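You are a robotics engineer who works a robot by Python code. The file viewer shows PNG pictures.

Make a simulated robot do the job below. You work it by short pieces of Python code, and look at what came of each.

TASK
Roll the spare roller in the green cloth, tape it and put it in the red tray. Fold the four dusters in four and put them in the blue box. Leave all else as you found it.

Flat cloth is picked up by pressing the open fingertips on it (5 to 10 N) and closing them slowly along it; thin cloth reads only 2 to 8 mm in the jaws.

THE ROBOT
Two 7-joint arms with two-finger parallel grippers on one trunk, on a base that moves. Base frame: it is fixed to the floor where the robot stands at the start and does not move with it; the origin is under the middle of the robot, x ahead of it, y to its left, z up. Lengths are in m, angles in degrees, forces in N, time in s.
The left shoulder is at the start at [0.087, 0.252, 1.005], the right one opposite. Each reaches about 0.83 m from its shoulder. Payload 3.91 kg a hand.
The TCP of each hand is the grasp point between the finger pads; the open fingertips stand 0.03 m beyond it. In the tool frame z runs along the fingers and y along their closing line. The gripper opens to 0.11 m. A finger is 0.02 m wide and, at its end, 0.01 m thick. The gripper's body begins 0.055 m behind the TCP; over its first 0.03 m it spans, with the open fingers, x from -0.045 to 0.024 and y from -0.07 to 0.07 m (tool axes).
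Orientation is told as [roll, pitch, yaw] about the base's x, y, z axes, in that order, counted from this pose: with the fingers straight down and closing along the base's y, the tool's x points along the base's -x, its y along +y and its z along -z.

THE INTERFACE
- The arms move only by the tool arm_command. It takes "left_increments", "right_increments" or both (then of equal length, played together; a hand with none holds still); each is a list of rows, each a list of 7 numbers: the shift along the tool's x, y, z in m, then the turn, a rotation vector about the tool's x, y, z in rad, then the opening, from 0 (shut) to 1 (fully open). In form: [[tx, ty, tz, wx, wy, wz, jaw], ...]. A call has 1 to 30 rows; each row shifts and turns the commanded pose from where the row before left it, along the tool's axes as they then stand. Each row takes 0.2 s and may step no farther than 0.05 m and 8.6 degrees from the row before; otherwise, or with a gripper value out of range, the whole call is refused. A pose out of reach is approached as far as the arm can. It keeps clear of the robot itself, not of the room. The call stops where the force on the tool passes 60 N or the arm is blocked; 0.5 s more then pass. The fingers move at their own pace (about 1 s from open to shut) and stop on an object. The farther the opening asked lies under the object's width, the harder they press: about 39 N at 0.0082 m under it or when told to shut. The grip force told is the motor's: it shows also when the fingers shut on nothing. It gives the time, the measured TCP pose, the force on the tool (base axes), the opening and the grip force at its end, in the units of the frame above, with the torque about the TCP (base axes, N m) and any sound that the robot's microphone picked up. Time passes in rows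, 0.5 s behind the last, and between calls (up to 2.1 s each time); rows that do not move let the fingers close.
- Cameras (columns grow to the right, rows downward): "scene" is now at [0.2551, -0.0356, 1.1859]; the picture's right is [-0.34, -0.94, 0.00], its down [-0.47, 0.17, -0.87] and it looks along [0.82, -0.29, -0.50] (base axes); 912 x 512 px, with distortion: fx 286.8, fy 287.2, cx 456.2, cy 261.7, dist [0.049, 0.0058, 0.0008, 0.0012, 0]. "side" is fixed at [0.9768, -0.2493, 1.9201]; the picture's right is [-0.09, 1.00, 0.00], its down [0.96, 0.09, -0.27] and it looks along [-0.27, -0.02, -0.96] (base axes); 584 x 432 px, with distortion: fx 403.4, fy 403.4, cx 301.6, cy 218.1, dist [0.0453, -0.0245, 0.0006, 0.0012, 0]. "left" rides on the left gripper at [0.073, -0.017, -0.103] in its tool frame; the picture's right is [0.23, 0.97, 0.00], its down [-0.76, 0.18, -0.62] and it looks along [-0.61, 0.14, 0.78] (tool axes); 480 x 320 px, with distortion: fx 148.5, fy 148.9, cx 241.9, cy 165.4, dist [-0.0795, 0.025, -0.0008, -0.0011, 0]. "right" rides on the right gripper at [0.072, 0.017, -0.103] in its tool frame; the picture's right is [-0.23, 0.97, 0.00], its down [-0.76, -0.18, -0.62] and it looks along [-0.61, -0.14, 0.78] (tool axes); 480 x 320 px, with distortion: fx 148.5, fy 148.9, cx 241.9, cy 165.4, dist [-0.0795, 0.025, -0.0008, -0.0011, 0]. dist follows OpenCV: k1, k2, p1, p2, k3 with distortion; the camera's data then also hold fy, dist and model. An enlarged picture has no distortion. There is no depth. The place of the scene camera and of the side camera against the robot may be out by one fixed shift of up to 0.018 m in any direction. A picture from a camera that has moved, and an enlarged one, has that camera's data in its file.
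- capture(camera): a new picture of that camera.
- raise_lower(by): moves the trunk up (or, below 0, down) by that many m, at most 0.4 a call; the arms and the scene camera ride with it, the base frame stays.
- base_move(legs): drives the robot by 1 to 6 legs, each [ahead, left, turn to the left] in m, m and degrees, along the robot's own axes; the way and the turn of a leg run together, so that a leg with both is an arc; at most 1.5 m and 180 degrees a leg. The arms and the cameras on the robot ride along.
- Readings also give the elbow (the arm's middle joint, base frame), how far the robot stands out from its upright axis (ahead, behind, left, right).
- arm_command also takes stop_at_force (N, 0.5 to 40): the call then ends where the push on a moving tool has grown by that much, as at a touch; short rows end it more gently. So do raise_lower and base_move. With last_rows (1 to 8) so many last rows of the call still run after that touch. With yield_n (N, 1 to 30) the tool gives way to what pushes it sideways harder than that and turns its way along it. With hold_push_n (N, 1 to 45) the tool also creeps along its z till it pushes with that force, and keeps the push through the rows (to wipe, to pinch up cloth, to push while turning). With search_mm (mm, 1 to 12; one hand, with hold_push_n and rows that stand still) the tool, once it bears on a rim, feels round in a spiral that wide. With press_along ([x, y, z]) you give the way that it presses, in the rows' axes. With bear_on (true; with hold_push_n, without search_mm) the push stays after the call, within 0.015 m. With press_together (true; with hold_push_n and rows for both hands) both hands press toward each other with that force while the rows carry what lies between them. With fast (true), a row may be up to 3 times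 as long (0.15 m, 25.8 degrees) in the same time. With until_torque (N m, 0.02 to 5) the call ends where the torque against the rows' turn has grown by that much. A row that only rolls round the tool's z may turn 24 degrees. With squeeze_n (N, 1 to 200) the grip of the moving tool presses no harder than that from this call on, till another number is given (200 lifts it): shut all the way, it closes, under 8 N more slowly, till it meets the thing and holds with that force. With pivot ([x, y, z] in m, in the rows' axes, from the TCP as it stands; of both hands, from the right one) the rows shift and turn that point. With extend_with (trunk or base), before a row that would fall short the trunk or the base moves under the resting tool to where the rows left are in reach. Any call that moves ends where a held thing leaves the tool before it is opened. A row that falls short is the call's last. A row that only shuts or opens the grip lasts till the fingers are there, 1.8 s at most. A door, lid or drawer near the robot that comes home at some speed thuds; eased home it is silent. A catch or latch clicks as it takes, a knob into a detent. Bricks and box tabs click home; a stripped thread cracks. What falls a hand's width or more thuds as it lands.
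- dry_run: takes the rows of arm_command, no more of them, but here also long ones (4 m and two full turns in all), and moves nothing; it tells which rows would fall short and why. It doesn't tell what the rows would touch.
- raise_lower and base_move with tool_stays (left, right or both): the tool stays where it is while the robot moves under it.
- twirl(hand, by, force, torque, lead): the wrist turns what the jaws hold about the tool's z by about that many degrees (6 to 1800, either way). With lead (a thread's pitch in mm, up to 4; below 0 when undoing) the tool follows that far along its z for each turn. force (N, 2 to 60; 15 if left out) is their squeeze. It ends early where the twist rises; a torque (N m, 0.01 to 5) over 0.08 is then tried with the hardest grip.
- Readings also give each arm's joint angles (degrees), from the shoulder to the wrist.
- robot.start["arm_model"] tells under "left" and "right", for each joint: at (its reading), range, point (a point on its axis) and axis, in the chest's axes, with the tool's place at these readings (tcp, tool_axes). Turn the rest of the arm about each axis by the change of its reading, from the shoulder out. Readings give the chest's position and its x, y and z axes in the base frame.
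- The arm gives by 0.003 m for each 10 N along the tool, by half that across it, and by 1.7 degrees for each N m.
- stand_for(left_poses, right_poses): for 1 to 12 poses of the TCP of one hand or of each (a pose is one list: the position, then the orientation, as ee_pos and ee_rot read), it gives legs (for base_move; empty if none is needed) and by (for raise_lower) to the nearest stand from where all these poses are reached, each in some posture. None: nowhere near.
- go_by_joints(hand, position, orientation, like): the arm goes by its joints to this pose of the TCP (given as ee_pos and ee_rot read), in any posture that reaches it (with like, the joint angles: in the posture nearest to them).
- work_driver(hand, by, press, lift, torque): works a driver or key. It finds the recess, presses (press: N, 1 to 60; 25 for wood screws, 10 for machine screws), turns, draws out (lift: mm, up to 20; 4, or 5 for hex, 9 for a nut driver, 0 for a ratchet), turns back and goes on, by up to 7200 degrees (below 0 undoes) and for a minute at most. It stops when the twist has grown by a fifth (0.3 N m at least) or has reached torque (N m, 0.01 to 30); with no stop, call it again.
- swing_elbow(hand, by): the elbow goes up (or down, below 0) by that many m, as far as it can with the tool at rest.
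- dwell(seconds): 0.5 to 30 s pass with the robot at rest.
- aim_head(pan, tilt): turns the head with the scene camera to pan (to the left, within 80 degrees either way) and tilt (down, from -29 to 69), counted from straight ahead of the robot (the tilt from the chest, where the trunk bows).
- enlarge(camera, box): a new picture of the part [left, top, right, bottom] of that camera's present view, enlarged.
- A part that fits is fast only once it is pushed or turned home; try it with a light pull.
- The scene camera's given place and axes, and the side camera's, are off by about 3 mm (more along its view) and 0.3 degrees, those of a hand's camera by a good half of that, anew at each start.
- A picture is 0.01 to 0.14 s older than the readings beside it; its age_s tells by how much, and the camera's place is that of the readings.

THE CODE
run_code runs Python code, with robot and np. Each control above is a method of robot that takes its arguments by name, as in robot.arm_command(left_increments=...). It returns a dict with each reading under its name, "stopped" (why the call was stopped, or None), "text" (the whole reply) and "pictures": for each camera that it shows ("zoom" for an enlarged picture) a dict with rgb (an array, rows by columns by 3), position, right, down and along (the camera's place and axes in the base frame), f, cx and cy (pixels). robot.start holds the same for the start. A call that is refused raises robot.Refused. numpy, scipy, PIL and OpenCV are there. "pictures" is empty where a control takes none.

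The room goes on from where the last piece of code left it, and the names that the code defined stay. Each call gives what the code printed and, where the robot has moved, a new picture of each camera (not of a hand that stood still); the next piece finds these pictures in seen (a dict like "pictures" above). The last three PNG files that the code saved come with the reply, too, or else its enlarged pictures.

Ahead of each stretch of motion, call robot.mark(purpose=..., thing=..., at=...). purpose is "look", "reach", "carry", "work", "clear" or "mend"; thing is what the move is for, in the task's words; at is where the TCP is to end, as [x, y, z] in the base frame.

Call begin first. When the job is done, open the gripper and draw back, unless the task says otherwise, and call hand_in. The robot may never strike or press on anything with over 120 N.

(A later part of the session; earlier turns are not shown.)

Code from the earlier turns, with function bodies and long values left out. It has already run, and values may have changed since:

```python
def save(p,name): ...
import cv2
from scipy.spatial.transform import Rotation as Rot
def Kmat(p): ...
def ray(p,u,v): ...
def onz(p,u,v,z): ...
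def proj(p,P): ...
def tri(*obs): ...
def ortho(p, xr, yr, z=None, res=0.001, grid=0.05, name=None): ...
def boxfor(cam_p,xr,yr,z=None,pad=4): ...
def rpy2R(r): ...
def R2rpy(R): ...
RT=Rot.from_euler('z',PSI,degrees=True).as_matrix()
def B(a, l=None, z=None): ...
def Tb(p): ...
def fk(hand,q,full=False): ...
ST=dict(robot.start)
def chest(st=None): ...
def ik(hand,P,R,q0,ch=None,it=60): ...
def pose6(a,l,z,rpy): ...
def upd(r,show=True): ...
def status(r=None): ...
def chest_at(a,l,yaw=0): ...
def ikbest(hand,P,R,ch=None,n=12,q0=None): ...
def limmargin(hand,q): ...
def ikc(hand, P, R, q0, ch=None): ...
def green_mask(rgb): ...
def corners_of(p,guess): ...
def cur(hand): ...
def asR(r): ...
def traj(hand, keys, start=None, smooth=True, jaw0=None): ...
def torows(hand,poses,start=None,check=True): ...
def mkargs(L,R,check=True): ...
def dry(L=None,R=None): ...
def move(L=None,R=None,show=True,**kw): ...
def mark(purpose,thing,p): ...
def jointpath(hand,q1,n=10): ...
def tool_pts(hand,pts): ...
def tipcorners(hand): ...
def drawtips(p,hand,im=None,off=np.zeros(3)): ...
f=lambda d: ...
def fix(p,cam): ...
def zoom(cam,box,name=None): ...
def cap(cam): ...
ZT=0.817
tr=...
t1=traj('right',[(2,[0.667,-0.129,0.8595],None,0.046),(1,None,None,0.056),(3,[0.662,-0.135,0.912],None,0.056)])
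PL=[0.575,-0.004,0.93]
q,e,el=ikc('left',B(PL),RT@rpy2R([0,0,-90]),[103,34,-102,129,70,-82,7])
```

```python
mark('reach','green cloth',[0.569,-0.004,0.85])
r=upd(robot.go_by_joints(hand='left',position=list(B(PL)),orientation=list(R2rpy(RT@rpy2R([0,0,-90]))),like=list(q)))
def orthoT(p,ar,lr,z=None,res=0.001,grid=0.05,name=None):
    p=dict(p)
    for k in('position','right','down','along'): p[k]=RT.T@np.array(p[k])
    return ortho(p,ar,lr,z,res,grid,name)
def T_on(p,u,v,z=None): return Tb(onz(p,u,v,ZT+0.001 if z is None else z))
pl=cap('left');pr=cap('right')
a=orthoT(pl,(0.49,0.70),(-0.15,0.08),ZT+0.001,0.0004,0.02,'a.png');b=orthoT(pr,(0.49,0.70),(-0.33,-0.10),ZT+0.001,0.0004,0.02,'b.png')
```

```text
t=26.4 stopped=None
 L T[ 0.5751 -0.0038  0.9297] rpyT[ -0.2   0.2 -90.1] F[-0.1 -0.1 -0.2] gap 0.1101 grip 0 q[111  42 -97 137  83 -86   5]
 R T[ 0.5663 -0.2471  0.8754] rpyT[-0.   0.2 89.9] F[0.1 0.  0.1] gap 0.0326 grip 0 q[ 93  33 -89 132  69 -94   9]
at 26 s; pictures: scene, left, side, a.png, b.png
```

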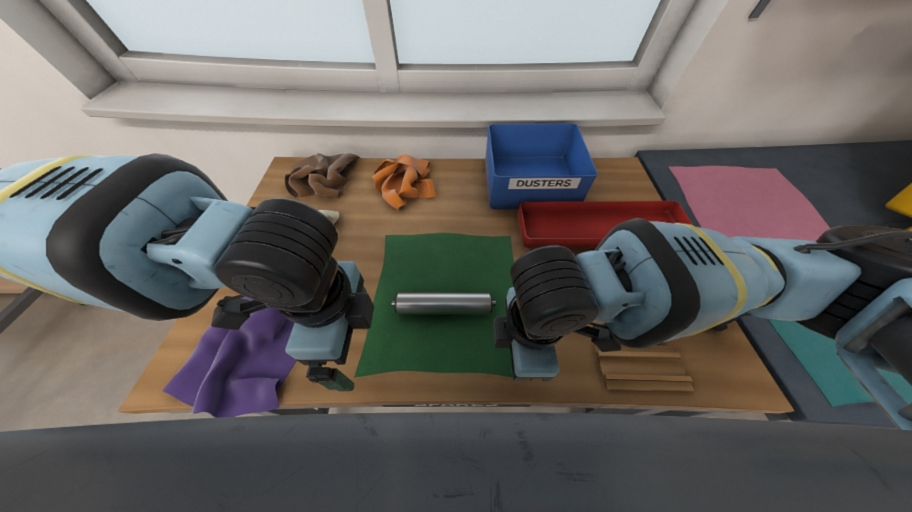

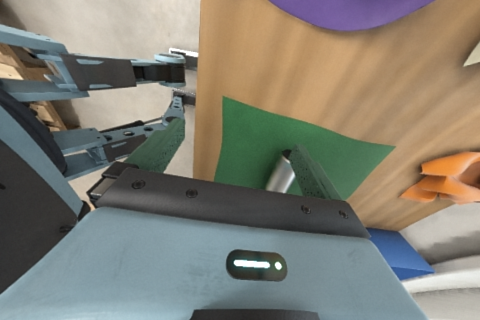

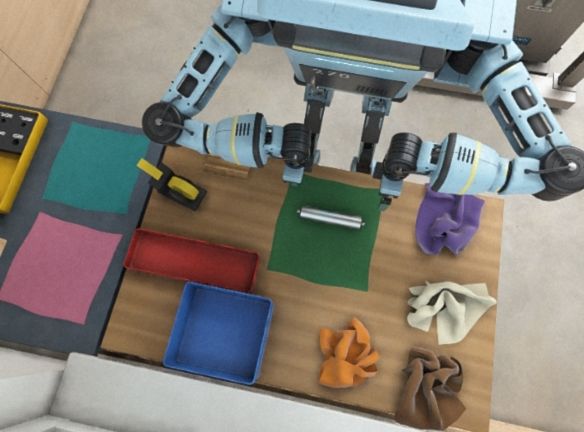

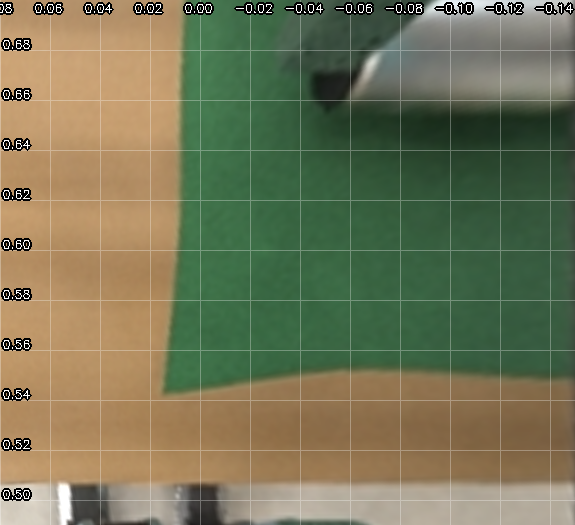

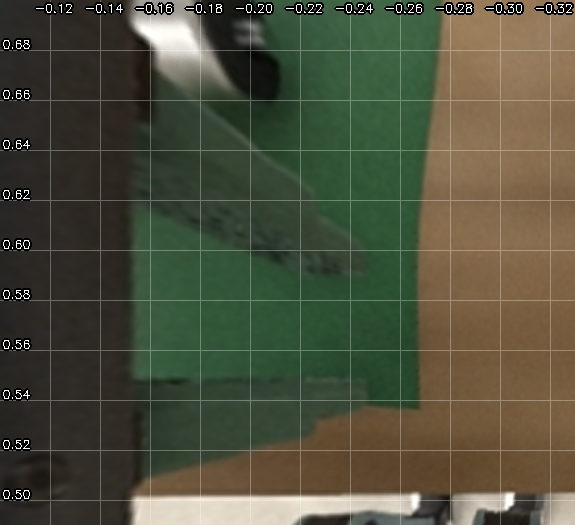

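```python
L=traj('left',[(4,[0.5695,-0.006,0.865],[0,0,-90],0.032),(1,[0.5695,-0.006,0.855],None,0.032)])
R=traj('right',[(4,[0.562,-0.25,0.86],[0,0,90],0.032),(1,[0.562,-0.25,0.855],None,0.032)])
move(L,R)
r=move(traj('left',[(5,None,None,None)]),traj('right',[(5,None,None,None)]),hold_push_n=7);print(r['text'])
```

```text
t=27.9 stopped=None
 L T[ 0.5696 -0.0064  0.8552] rpyT[  0.2  -0.1 -90.1] F[-0.5  0.3  0.3] gap 0.0320 grip 0 q[ 102   40 -103  134   69  -82    6]
 R T[ 0.5622 -0.25    0.8546] rpyT[-0.   0.2 89.9] F[ 0.1 -0.1  0.2] gap 0.0326 grip 0 q[ 90  33 -91 132  66 -93   8]
  >> left joints allow a turn about the tool's z of: [190.0, -180.0] | right joints allow a turn about the tool's z of: [170.0, -190.0]
t=29.2 stopped=None
 L T[ 0.5695 -0.0063  0.8525] rpyT[  0.3  -0.1 -90.1] F[0.1 0.6 5.4] gap 0.0320 grip 0 q[ 102   40 -103  133   68  -82    6]
 R T[ 0.5623 -0.2499  0.853 ] rpyT[ 0.   0.1 89.9] F[ 0.2 -0.8  8.8] gap 0.0323 grip 0 q[ 90  34 -91 131  66 -92   8]
  >> left_mean force: [-0.07, 0.68, 5.25] | right_mean force: [0.23, -0.63, 6.02] | left joints allow a turn about the tool's z of: [190.0, -180.0] | right joints allow a turn about the tool's z of: [180.0, -190.0]
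clock: 29.2
left_ee_pos: [0.5654, -0.0688, 0.8525]
left_ee_rot: [0.3, -0.1, -96.4]
left_force: [0.1, 0.6, 5.4]
left_mean force: [-0.07, 0.68, 5.25]
left_torque: [0.03, -0.05, 0.01]
left_finger_gap: 0.032
left_grasp_force: 0.1
left_joint angles: [101.9, 40.2, -103.1, 133.4, 68.2, -81.5, 5.7]
left_elbow: [0.6008, 0.2327, 1.0982]
right_ee_pos: [0.5315, -0.3101, 0.853]
right_ee_rot: [0.0, 0.1, 83.6]
right_force: [0.2, -0.8, 8.8]
right_mean force: [0.23, -0.63, 6.02]
right_torque: [-0.01, 0.13, 0.02]
right_finger_gap: 0.0323
right_grasp_force: 0.2
right_joint angles: [90.2, 33.5, -91.2, 131.3, 65.5, -92.4, 7.8]
right_elbow: [0.5118, -0.6181, 1.0429]
left joints allow a turn about the tool's z of: [190.0, -180.0]
right joints allow a turn about the tool's z of: [180.0, -190.0]
trunk travel left (down, up): [-0.423, 0.091]
robot x, y, heading: [0.2386, -0.1751, -6.3]
stands out: [0.4, 0.28, 0.52, 0.47]
chest position: [0.2707, -0.1789, 1.1714]
chest axes: [[0.9073, -0.0982, -0.4088], [0.1076, 0.9942, 0.0], [0.4064, -0.044, 0.9126]]
head pan, tilt: [0.0, 55.0]
at 29 s; pictures: scene, right, left, side
```

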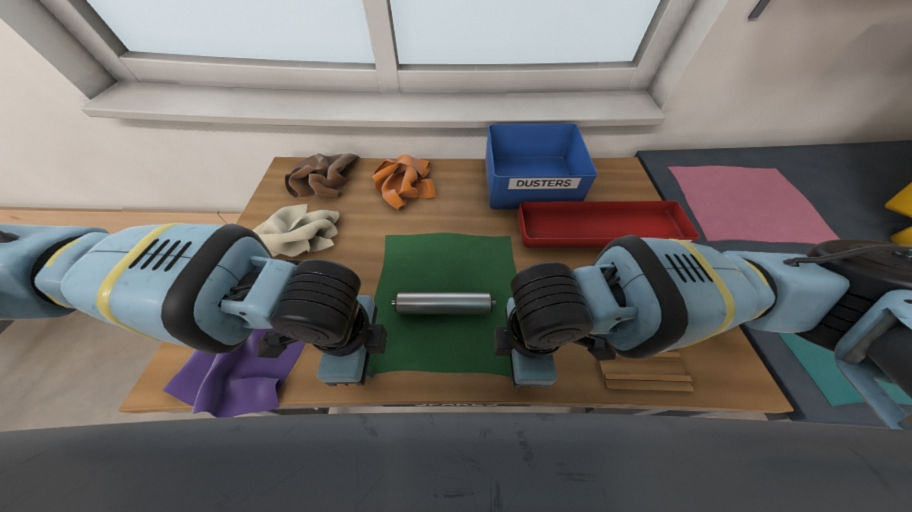

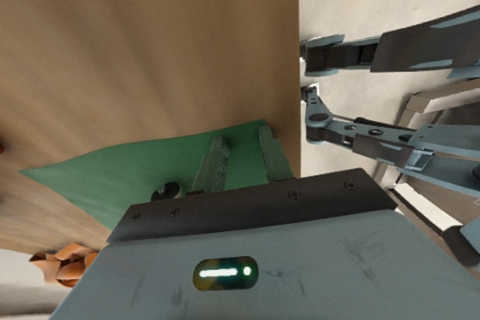

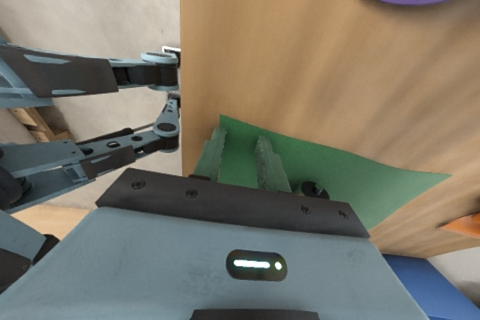

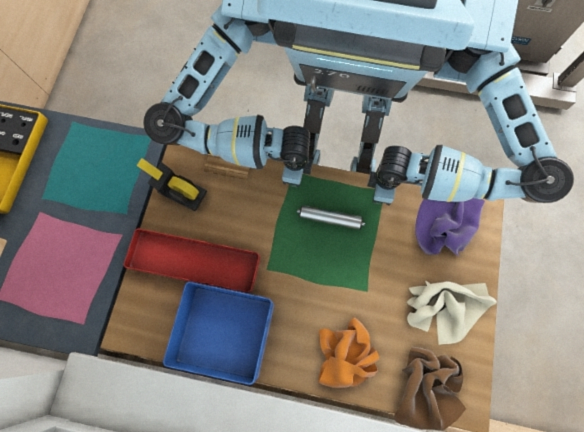

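```python
def handzoom(h,name=None,half=60):
    c=(240,145);p=zoom(h,[c[0]-half*1.5,c[1]-half,c[0]+half*1.5,c[1]+half])
    return p
def both(name='a.png',half=45):
    a=handzoom('left',half=half);b=handzoom('right',half=half)
    im=np.hstack([a['rgb'],b['rgb']]);im=cv2.resize(im,None,fx=1.4,fy=1.4,interpolation=cv2.INTER_CUBIC);save(im,name);return a,b
both();
```

```text
at 29 s; pictures: a.png
```

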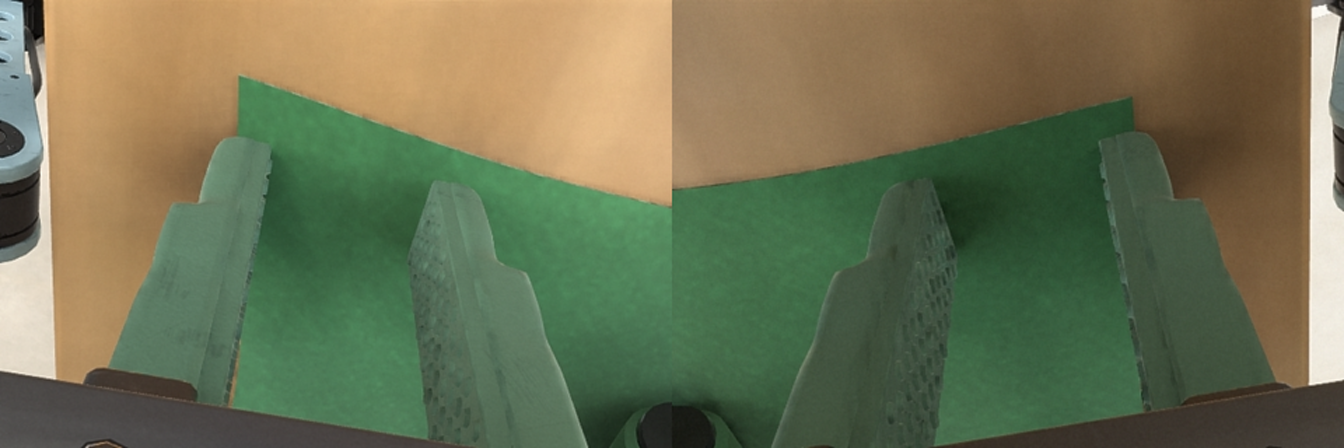

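```python
mark('work','green cloth',[0.583,-0.25,0.853])
def rel(h,d): return cur(h)[0]+np.array(d)
L=traj('left',[(6,rel('left',[0.014,0,0]),None,0.0),(2,None,None,0.0)],smooth=False)
R=traj('right',[(6,rel('right',[0.014,0,0]),None,0.0),(2,None,None,0.0)],smooth=False)
move(L,R,hold_push_n=7);both();
```

```text
t=31.1 stopped=None
 L T[ 0.5821 -0.0068  0.8525] rpyT[  0.4  -0.2 -90.2] F[-1.7 -0.7  6.7] gap 0.0019 grip 39 q[ 102   40 -102  131   69  -81    3]
 R T[ 0.5753 -0.2496  0.8532] rpyT[ 0.1 -0.1 90.1] F[-1.5  0.   5.7] gap 0.0077 grip 16 q[ 91  34 -90 129  66 -92   5]
  >> left_mean force: [-1.66, 0.06, 6.43] | right_mean force: [-1.68, 0.69, 6.91] | left joints allow a turn about the tool's z of: [180.0, -180.0] | right joints allow a turn about the tool's z of: [180.0, -190.0]
at 31 s; pictures: scene, right, left, side, a.png
```

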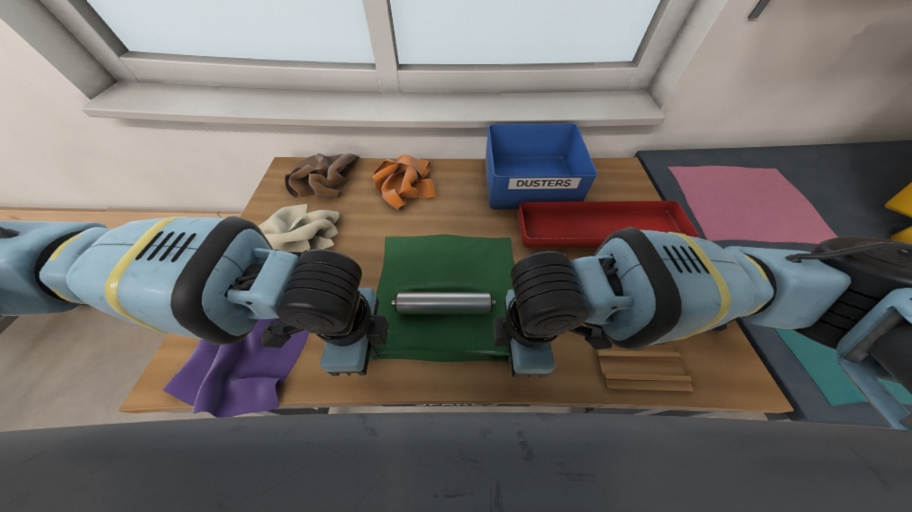

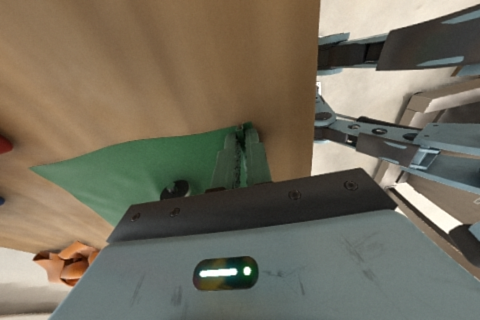

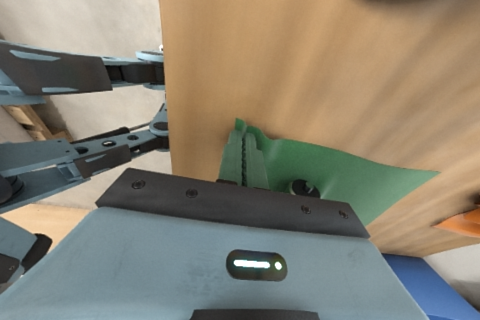

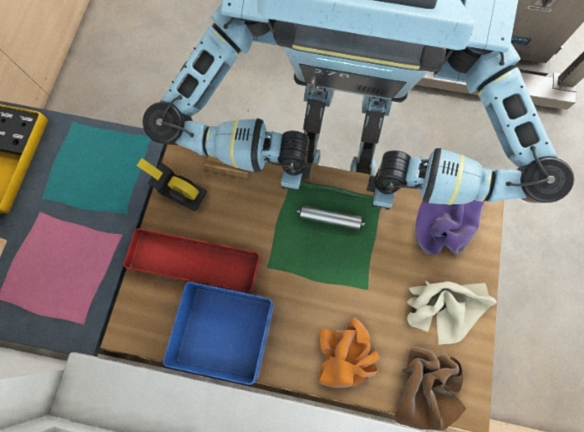

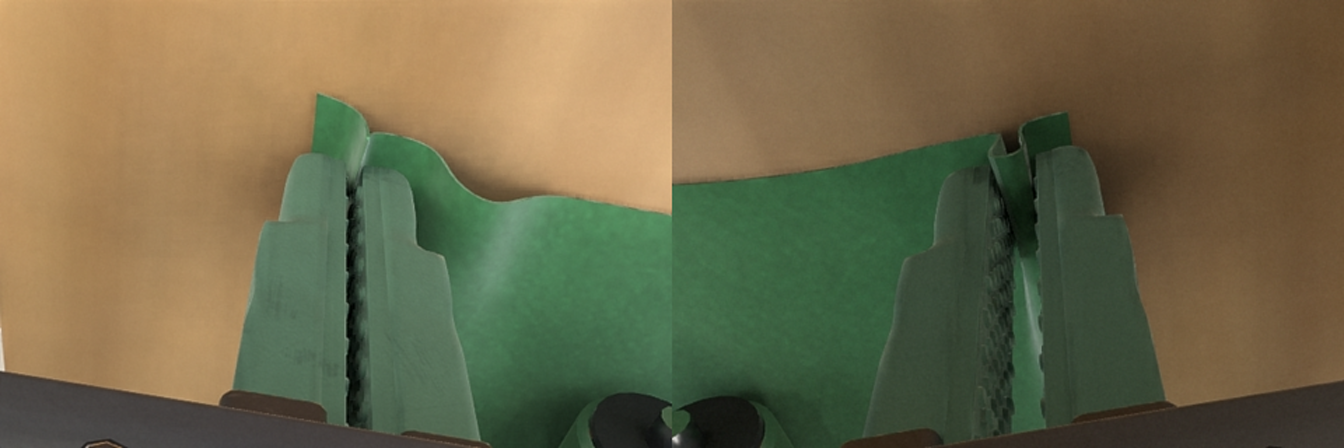

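```python
def Ry(d): return Rot.from_euler('y',d,degrees=True).as_matrix()
def Rx(d): return Rot.from_euler('x',d,degrees=True).as_matrix()
def Rz(d): return Rot.from_euler('z',d,degrees=True).as_matrix()
RL=rpy2R([0,0,-90]);RR=rpy2R([0,0,90])
def tipkey(n,tip,R,g=None): return (n,np.array(tip,float)-0.03*R[:,2],R,g)
def tipof(h): 
    P,R=cur(h);return P+0.03*R[:,2]
ZR=0.8445
def over(h,ac,l,R0_):
    ks=[]
    for n,da,dz,th in[(2,-0.083,0.0,0),(3,-0.062,0.030,4),(3,-0.021,0.048,13),(3,0.008,0.038,21),(2,0.018,0.024,25)]:
        ks.append(tipkey(n,[ac+da,l,ZR+dz],Ry(th)@R0_,0))
    return traj(h,ks)
L=over('left',0.670,-0.006,RL);R=over('right',0.6665,-0.25,RR)
dry(L,R)
mark('work','green cloth',R[-1][0])
move(L,R);both(half=60);zoom('scene',[350,220,550,380],'b.png');
```

```text
DRY: every row is in reach
t=34.1 stopped=None
 L T[ 0.701  -0.0057  0.8926] rpyT[-25.1  -0.1 -89.6] F[-0.5 -3.  -0.7] gap 0.0019 grip 39 q[106  30 -94  90 104 -94 -30]
 R T[ 0.6979 -0.2502  0.8941] rpyT[25.1 -0.2 89.9] F[-0.1  1.5 -0.7] gap 0.0074 grip 15 q[  97   24  -82   88   97 -102  -25]
  >> left joints allow a turn about the tool's z of: [140.0, -220.0] | right joints allow a turn about the tool's z of: [200.0, -140.0]
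at 34 s; pictures: scene, right, left, side, a.png, b.png
```

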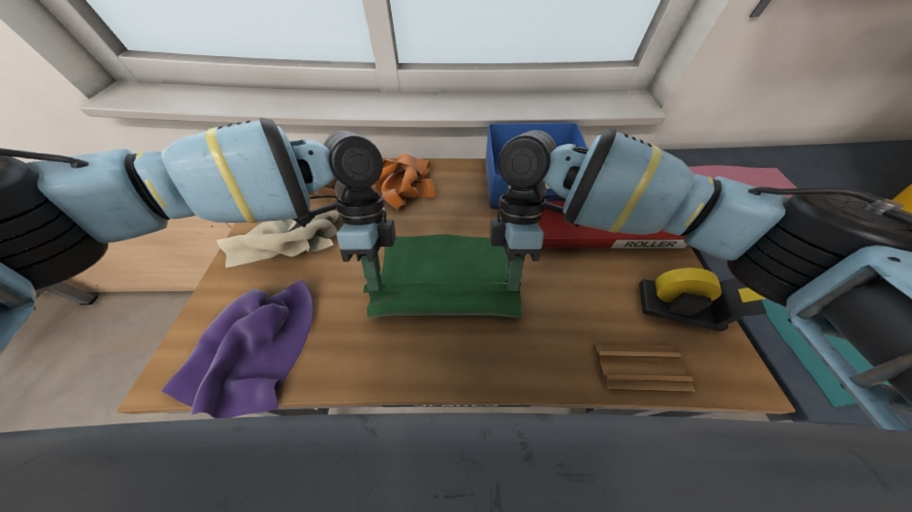

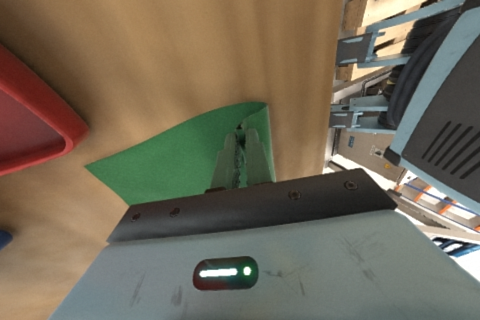

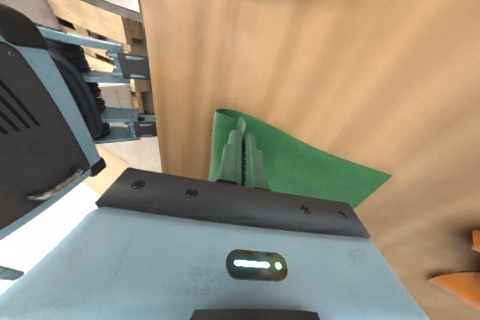

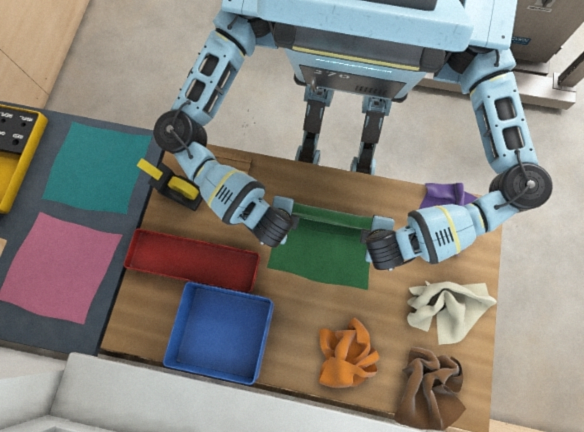

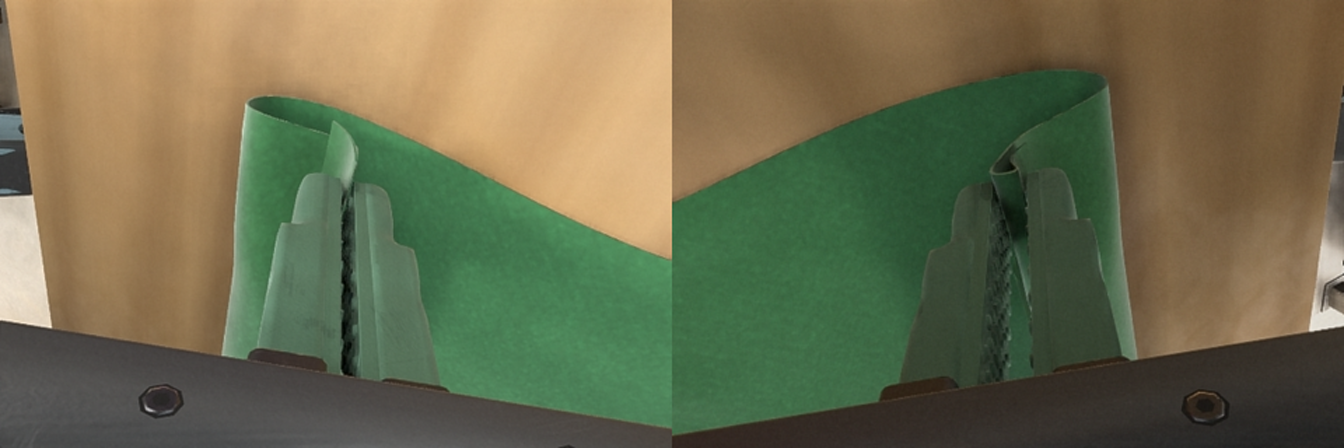

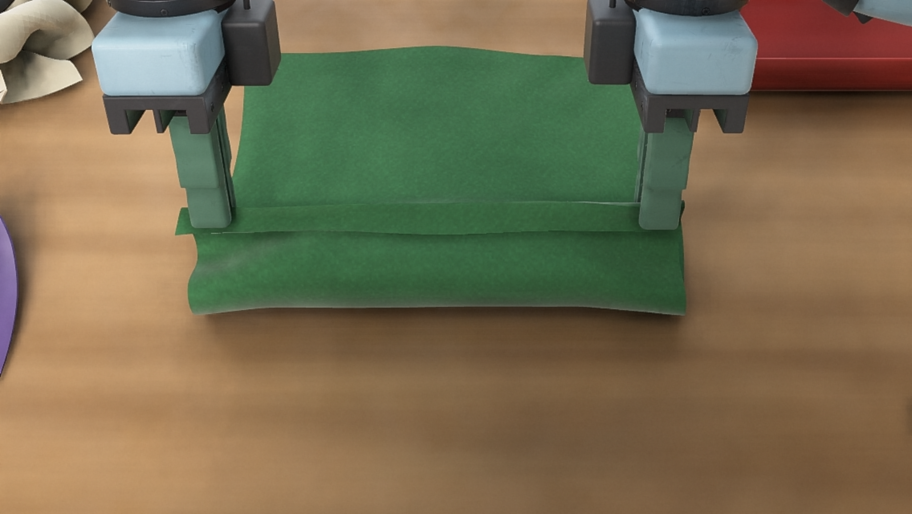

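```python
def rel_keys(h,ac,l,R0_):
    return traj(h,[tipkey(2,[ac+0.027,l,ZR+0.010],Ry(28)@R0_,0),tipkey(3,[ac+0.035,l,ZR+0.006],Ry(28)@R0_,0.02),tipkey(3,[ac+0.062,l,ZR+0.014],Ry(24)@R0_,0.024),tipkey(3,[ac+0.062,l,ZR+0.05],Ry(15)@R0_,0.03)])
L=rel_keys('left',0.670,-0.007,RL);R=rel_keys('right',0.6665,-0.249,RR)
move(L,R);both(half=70);zoom('scene',[350,220,550,380],'b.png');zoom('side',[260,170,400,290],'c.png');
```

```text
t=36.8 stopped=None
 L T[ 0.7413 -0.0062  0.923 ] rpyT[-15.    0.2 -90. ] F[-0.1 -0.4 -0.6] gap 0.0314 grip 0 q[110  29 -94  89  99 -92 -30]
 R T[ 0.7367 -0.2492  0.9229] rpyT[14.8  0.2 89.9] F[ 0.1 -0.5 -0.3] gap 0.0285 grip 0 q[ 101   24  -80   88   91 -100  -26]
  >> left joints allow a turn about the tool's z of: [140.0, -220.0] | right joints allow a turn about the tool's z of: [200.0, -140.0]
at 37 s; pictures: scene, right, left, side, a.png, b.png, c.png
```

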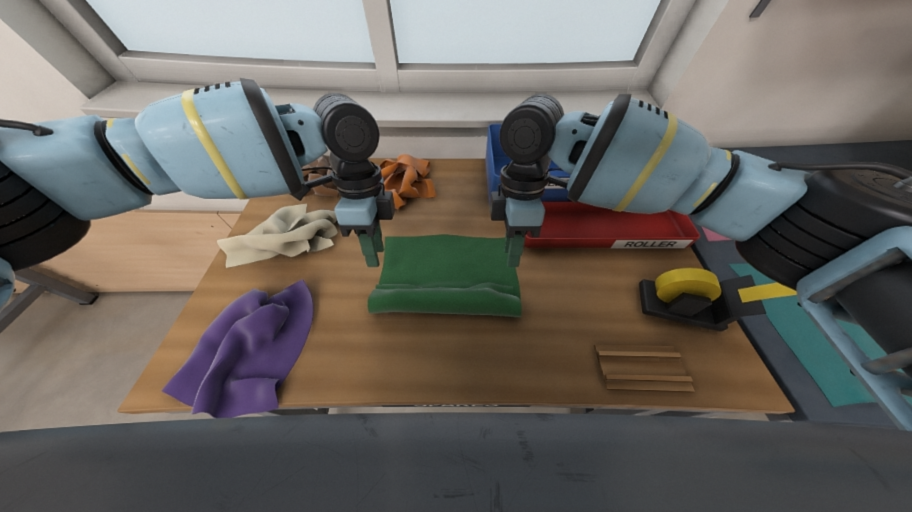

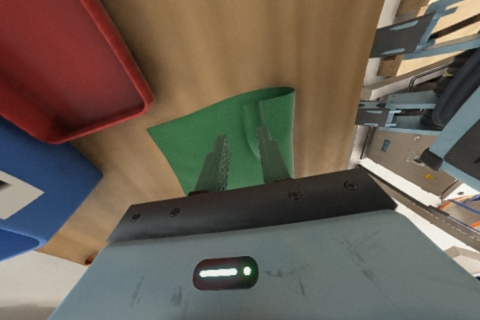

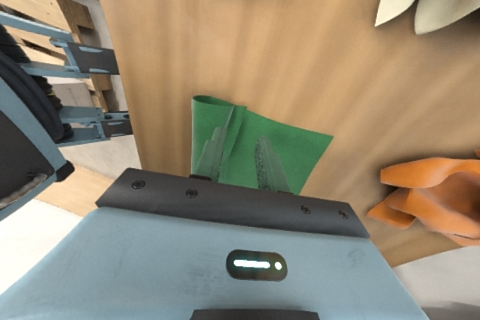

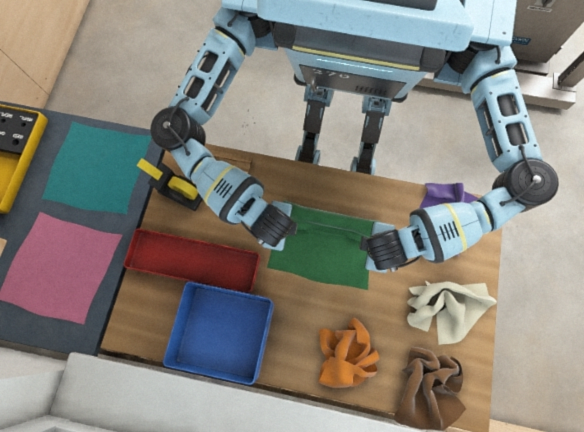

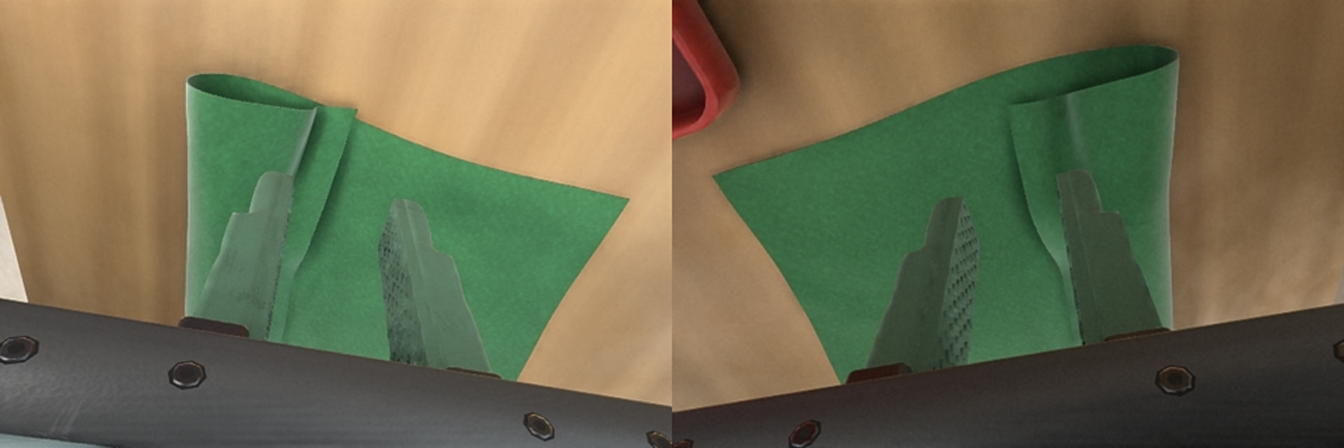

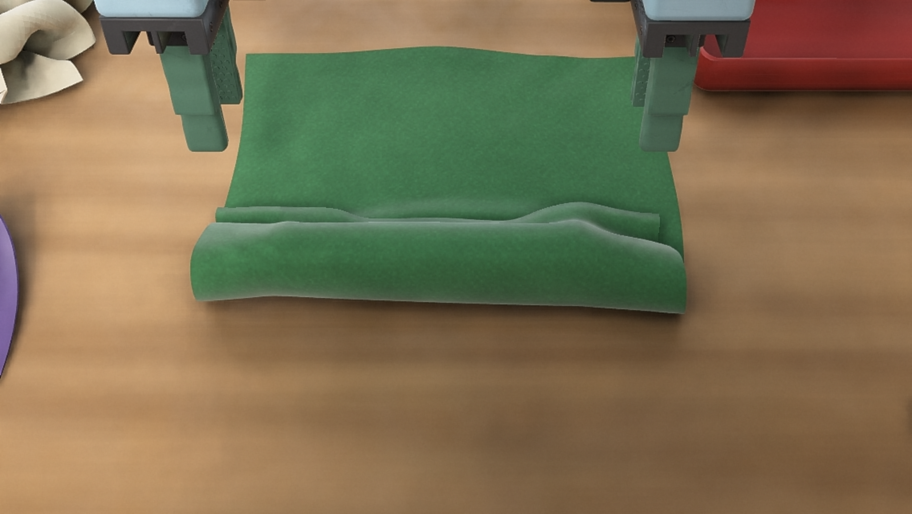

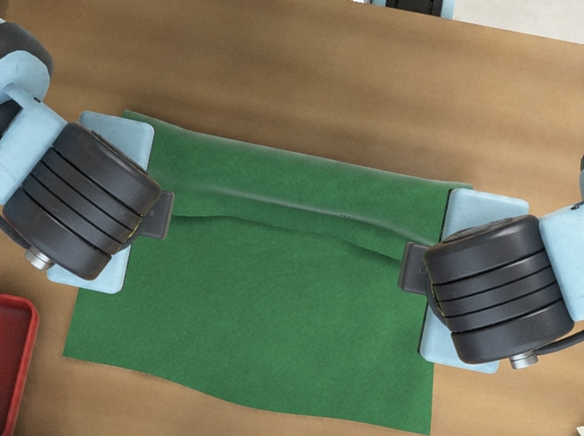

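```python
zq=zoom('scene',[350,220,550,380])
def rollcentre(p,u,vn,vf):
    o,w1=ray(p,u,vn);_,w2=ray(p,u,vf);o=Tb(o);w1=Tb(w1);w2=Tb(w2)
    a1=np.arctan2(w1[0],-w1[2]);a2=np.arctan2(w2[0],-w2[2]);am=(a1+a2)/2
    h=o[2]-0.8405;d=h/np.cos(am);wm=w1+w2
    return o[0]+h*np.tan(am),o[1]+h*wm[1]/-wm[2],d*np.sin((a2-a1)/2)
for u,vn,vf in[(300,297,222),(440,301,220),(570,305,220)]: print(np.round(rollcentre(zq,u,vn,vf),4))
for uv in[(246,54),(440,47),(630,57)]: print('far edge',T_on(zq,*uv,0.819))
RHO=0.023
def stroke(h,ac,l,Rh,th0,th1,u0,u1,n,g,zc=None,rho=RHO):
    zc=ZR if zc is None else zc;out=[]
    for s in np.linspace(0,1,n+1):
        th=th0+(th1-th0)*s;u=u0+(u1-u0)*s;phi=np.radians(th-th0)+(u0-u)/rho;t=np.radians(th)
        tip=np.array([ac+rho*phi+rho*np.sin(t)-u*np.cos(t),l,zc+rho*np.cos(t)+u*np.sin(t)])
        R=Ry(th)@Rh;out.append((tip-0.03*R[:,2],R,g/0.11))
    return out,np.degrees(phi)
sl,ph=stroke('left',0.672,-0.060,RL,-24,18,0.010,-0.011,10,0.008);sr,_=stroke('right',0.668,-0.198,RR,-24,18,0.010,-0.011,10,0.008);print(ph)
def appr(h,p0,n=6,back=0.004):
    P,R,j=p0;return traj(h,[(n,P-0.022*R[:,2]+np.array([0.004,0,0]),R,j*0.11),(2,P-back*R[:,2],R,j*0.11)])
dry(appr('left',sl[0])+sl,appr('right',sr[0])+sr);
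```

```text
[ 0.6689 -0.0516  0.0212]
[ 0.6684 -0.1316  0.0229]
[ 0.6673 -0.2058  0.024 ]
far edge [0.8392 0.0081 0.819 ]
far edge [ 0.8458 -0.1267  0.819 ]
far edge [ 0.8369 -0.2588  0.819 ]
94.31353781629255
DRY: every row is in reach
at 37 s; pictures: scene, side, 069_zoom.png
```

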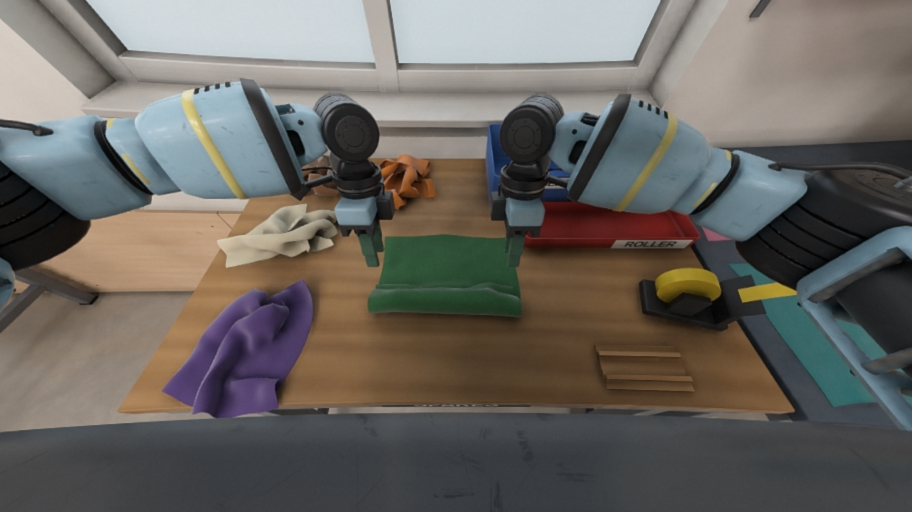

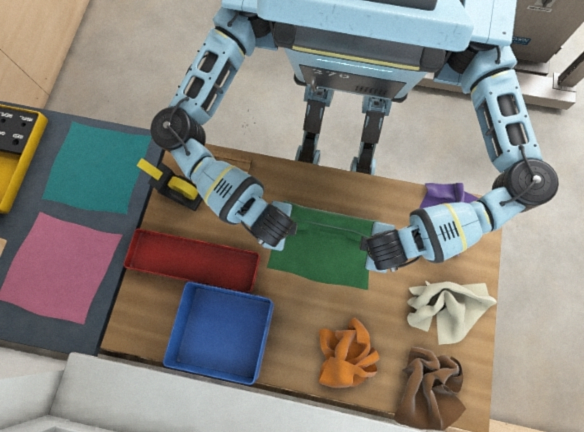

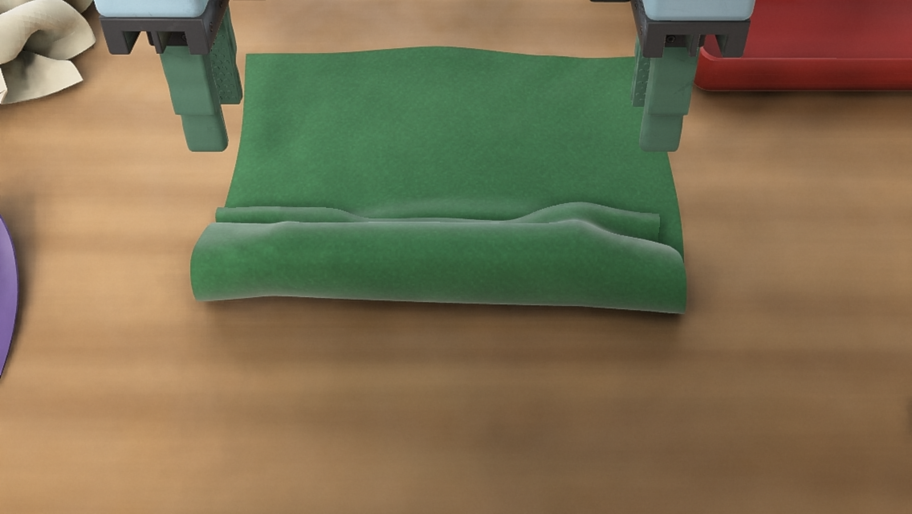

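```python
sl,ph=stroke('left',0.6705,-0.060,RL,-24,18,0.010,-0.011,10,0.008);sr,_=stroke('right',0.666,-0.198,RR,-24,18,0.010,-0.011,10,0.008)
mark('work','spare roller',sr[-1][0])
def appr(h,p0,n=6,back=0.003):
    P,R,j=p0;return traj(h,[(n,P-0.022*R[:,2]+np.array([0.004,0,0]),R,j*0.11),(2,P-back*R[:,2],R,j*0.11)])
move(appr('left',sl[0]),appr('right',sr[0]))
def strokerows(h,s,still=3): return torows(h,[s[0]]*still+s[1:],start=s[0][:2])
r=robot.arm_command(left_increments=strokerows('left',sl),right_increments=strokerows('right',sr),hold_push_n=4);upd(r)
print('plan',sl[-1][0],sr[-1][0])
both(half=70);zq=zoom('scene',[350,220,550,380],'b.png');
```

```text
t=39.0 stopped=None
 L T[ 0.6385 -0.0602  0.8918] rpyT[ 23.9  -0.1 -90.2] F[-0.3  0.8  0.9] gap 0.0083 grip 0 q[ 108   29 -105  132   51  -87   17]
 R T[ 0.6335 -0.1984  0.8915] rpyT[-24.2  -0.1  89.9] F[0.  0.1 0.7] gap 0.0090 grip 0 q[ 99  23 -95 128  48 -97  15]
  >> left joints allow a turn about the tool's z of: [220.0, -180.0] | right joints allow a turn about the tool's z of: [180.0, -220.0]
t=42.1 stopped=None
 L T[ 0.7346 -0.06    0.8827] rpyT[-18.2  -0.4 -90.3] F[ 0.  -0.4 -1.3] gap 0.0083 grip 0 q[105  21 -94  82  99 -91 -30]
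 R T[ 0.731  -0.198   0.8834] rpyT[18.1  0.  90.3] F[ 0.2 -0.2 -0.3] gap 0.0090 grip 0 q[ 98  15 -83  79  90 -98 -26]
plan [ 0.7352 -0.06    0.8915] [ 0.7307 -0.198   0.8915]
at 42 s; pictures: scene, right, left, side, a.png, b.png
```

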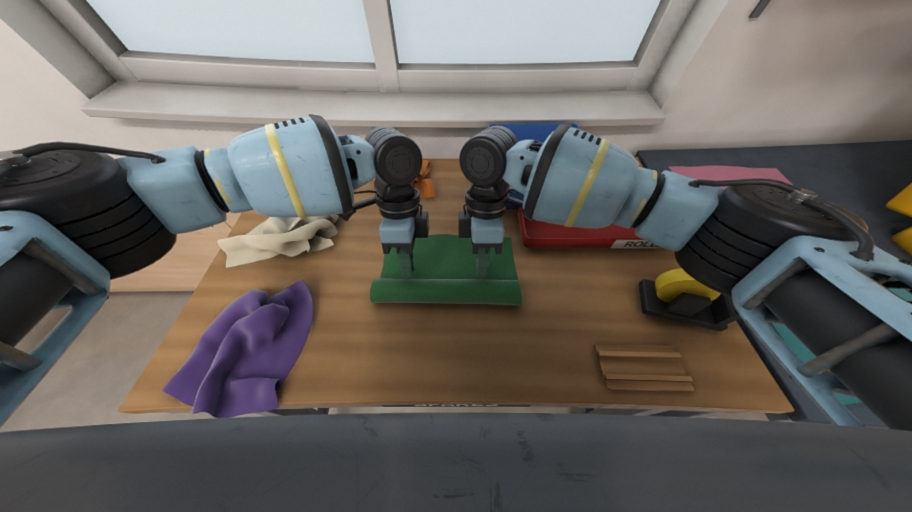

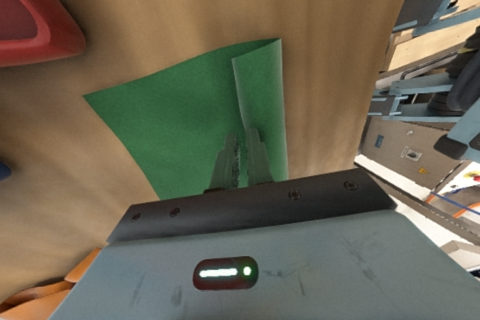

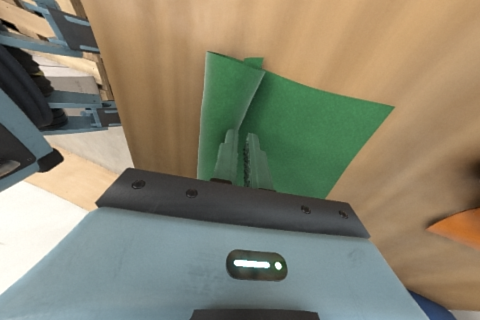

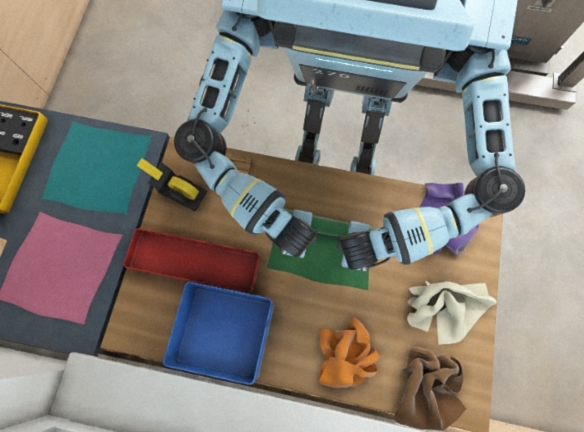

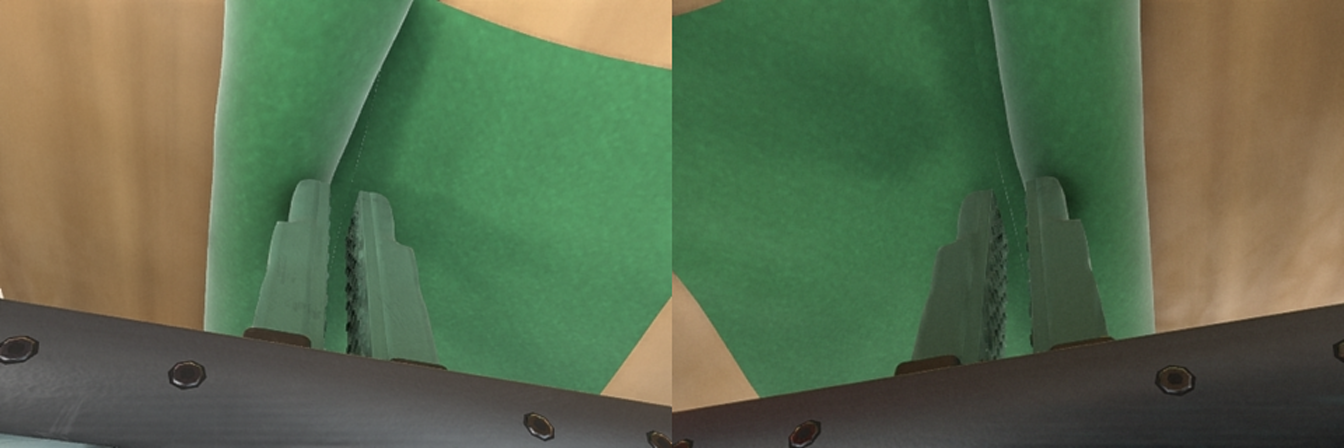

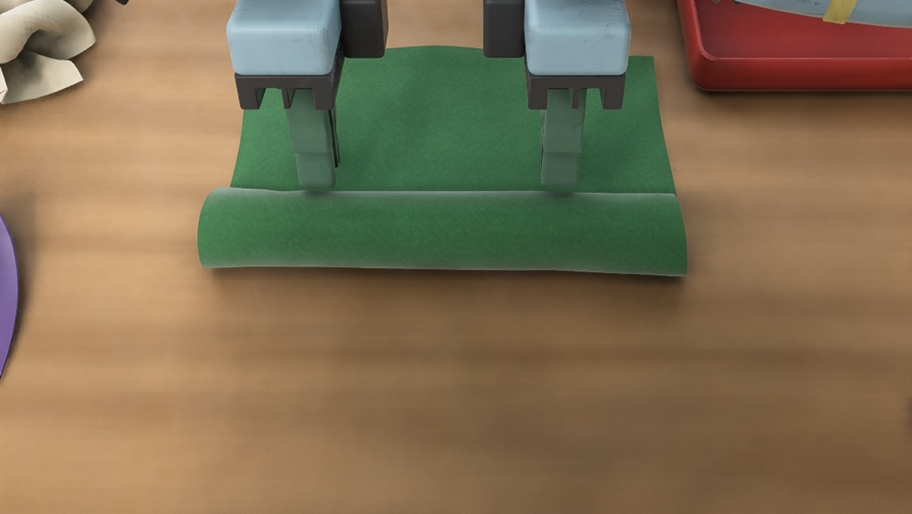

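```python
for u,vn,vf in[(300,266,191),(440,269,191),(570,271,192)]: print(np.round(rollcentre(zq,u,vn,vf),4))
a=zoom('left',[175,25,295,105]);b=zoom('right',[195,20,315,100]);save(np.hstack([a['rgb'],b['rgb']]),'a.png');zoom('side',[280,195,380,269],'b.png');
```

```text
[ 0.6888 -0.0495  0.0218]
[ 0.6879 -0.1313  0.0226]
[ 0.687  -0.207   0.0229]
at 42 s; pictures: a.png, b.png
```

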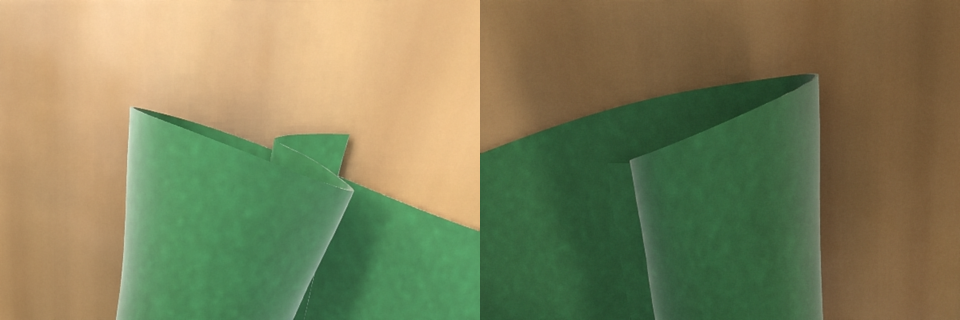

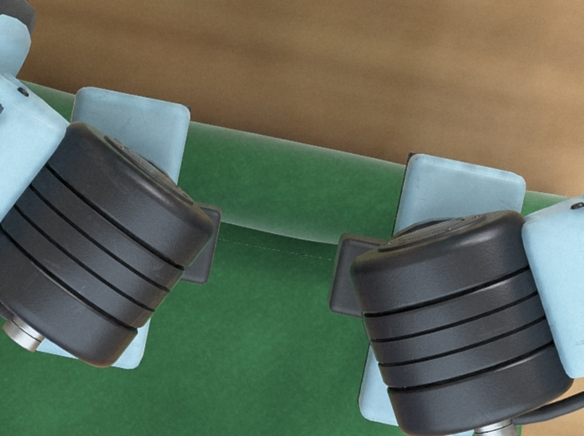

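```python
sl,ph=stroke('left',0.690,-0.060,RL,-26,8,0.012,-0.010,10,0.011);sr,_=stroke('right',0.6855,-0.198,RR,-26,8,0.012,-0.010,10,0.011);print(ph)
mark('work','spare roller',sr[-1][0])
def appr2(h,p0,back=0.002):
    P,R,j=p0;P0,Q0=cur(h)
    return traj(h,[(2,P0+np.array([0.002,0,0.026]),Ry(-8)@Q0,None),(4,P-0.02*R[:,2]+np.array([0.006,0,0]),R,j*0.11),(2,P-back*R[:,2],R,j*0.11)])
move(appr2('left',sl[0]),appr2('right',sr[0]))
move(traj('left',[(3,None,None,None)]),traj('right',[(3,None,None,None)]),hold_push_n=5)
print('plan',sl[0][0],sr[0][0])
both(half=70);zq=zoom('scene',[350,220,550,380],'b.png');zoom('side',[280,195,380,269],'c.png');
```

```text
88.80465866468744
Traceback (most recent call last):
  File "code29", line 7, in <module>
    move(appr2('left',sl[0]),appr2('right',sr[0]))
    ~~~~^^^^^^^^^^^^^^^^^^^^^^^^^^^^^^^^^^^^^^^^^^
  File "code12", line 36, in move
    a=mkargs(L,R);r=robot.arm_command(**a,**kw)
  File "code12", line 31, in mkargs
    if x: kw[h+'_increments']=torows(h,list(x)+[x[-1]]*(n-len(x)),check=check)
                              ~~~~~~^^^^^^^^^^^^^^^^^^^^^^^^^^^^^^^^^^^^^^^^^^
  File "code12", line 25, in torows
    assert np.degrees(np.linalg.norm(w))<=8.6,('turn',hand,len(rows),np.degrees(np.linalg.norm(w)))
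           ^^^^^^^^^^^^^^^^^^^^^^^^^^^^^^^^^^
AssertionError: ('turn', 'left', 2, np.float64(9.051096082104884))
at 42 s; pictures: none, as the robot has not moved
```

```python
def plan(Lk=None,Rk=None,smooth=True,vmax=0.049,starts=None):
    ks={h:k for h,k in(('left',Lk),('right',Rk)) if k};starts=starts or {}
    m=max(len(k) for k in ks.values())
    for h in ks: ks[h]=list(ks[h])+[(1,None,None,None)]*(m-len(ks[h]))
    ns=[max(ks[h][i][0] for h in ks) for i in range(m)]
    for it in range(200):
        out={h:traj(h,[(ns[i],)+tuple(ks[h][i][1:]) for i in range(m)],smooth=smooth,start=starts.get(h)) for h in ks};bad=None
        for h in ks:
            rows=np.array(torows(h,out[h],check=False,start=starts.get(h)))
            b=np.nonzero((np.linalg.norm(rows[:,:3],axis=1)>vmax)|(np.degrees(np.linalg.norm(rows[:,3:6],axis=1))>8.5))[0]
            if len(b): bad=b[0] if bad is None else min(bad,b[0])
        if bad is None: return out.get('left'),out.get('right')
        ns[int(np.searchsorted(np.cumsum(ns),bad+1))]+=1
def go(Lk=None,Rk=None,smooth=True,vmax=0.049,check=True,show=True,**kw):
    L,R=plan(Lk,Rk,smooth,vmax);n=len(L or R)
    assert n<=30,n
    if check:
        t=robot.dry_run(**mkargs(L,R))['text']
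        if not t.startswith('every row'): print('NOT MOVED',t[:600]);raise RuntimeError('reach')
    return move(L,R,show=show,**kw)
def appr2(h,p0,back=0.002):
    P,R,j=p0;P0,Q0=cur(h)
    return [(2,P0+np.array([0.002,0,0.026]),Ry(-12)@Q0,None),(4,P-0.02*R[:,2]+np.array([0.006,0,0]),R,j*0.11),(2,P-back*R[:,2],R,j*0.11)]
go(appr2('left',sl[0]),appr2('right',sr[0]))
move(traj('left',[(3,None,None,None)]),traj('right',[(3,None,None,None)]),hold_push_n=5)
print('plan',sl[0][0],sr[0][0])
both(half=70);zq=zoom('scene',[350,220,550,380],'b.png');zoom('side',[280,195,380,269],'c.png');
```

```text
t=44.5 stopped=None
 L T[ 0.6549 -0.0606  0.8884] rpyT[ 26.    0.5 -89.9] F[-0.1  0.6  0.9] gap 0.0112 grip 0 q[ 108   28 -105  129   49  -87   16]
 R T[ 0.651  -0.198   0.8885] rpyT[-26.1  -0.1  89.8] F[-0.2  0.   0.8] gap 0.0109 grip 0 q[ 99  23 -96 126  46 -95  13]
  >> left joints allow a turn about the tool's z of: [220.0, -190.0] | right joints allow a turn about the tool's z of: [190.0, -220.0]
t=45.6 stopped=None
 L T[ 0.6561 -0.0603  0.8864] rpyT[ 26.    0.5 -89.9] F[-0.1  0.6  1. ] gap 0.0112 grip 0 q[ 108   28 -105  129   49  -86   16]
 R T[ 0.6526 -0.1979  0.8843] rpyT[-26.1  -0.1  89.8] F[0.  0.  0.8] gap 0.0109 grip 0 q[ 99  23 -96 126  46 -94  13]
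  >> left_mean force: [-0.18, 0.66, 0.97] | right_mean force: [-0.06, 0.0, 0.8] | left joints allow a turn about the tool's z of: [220.0, -190.0] | right joints allow a turn about the tool's z of: [190.0, -220.0]
plan [ 0.656  -0.06    0.8869] [ 0.6515 -0.198   0.8869]
at 46 s; pictures: scene, right, left, side, a.png, b.png, c.png
```

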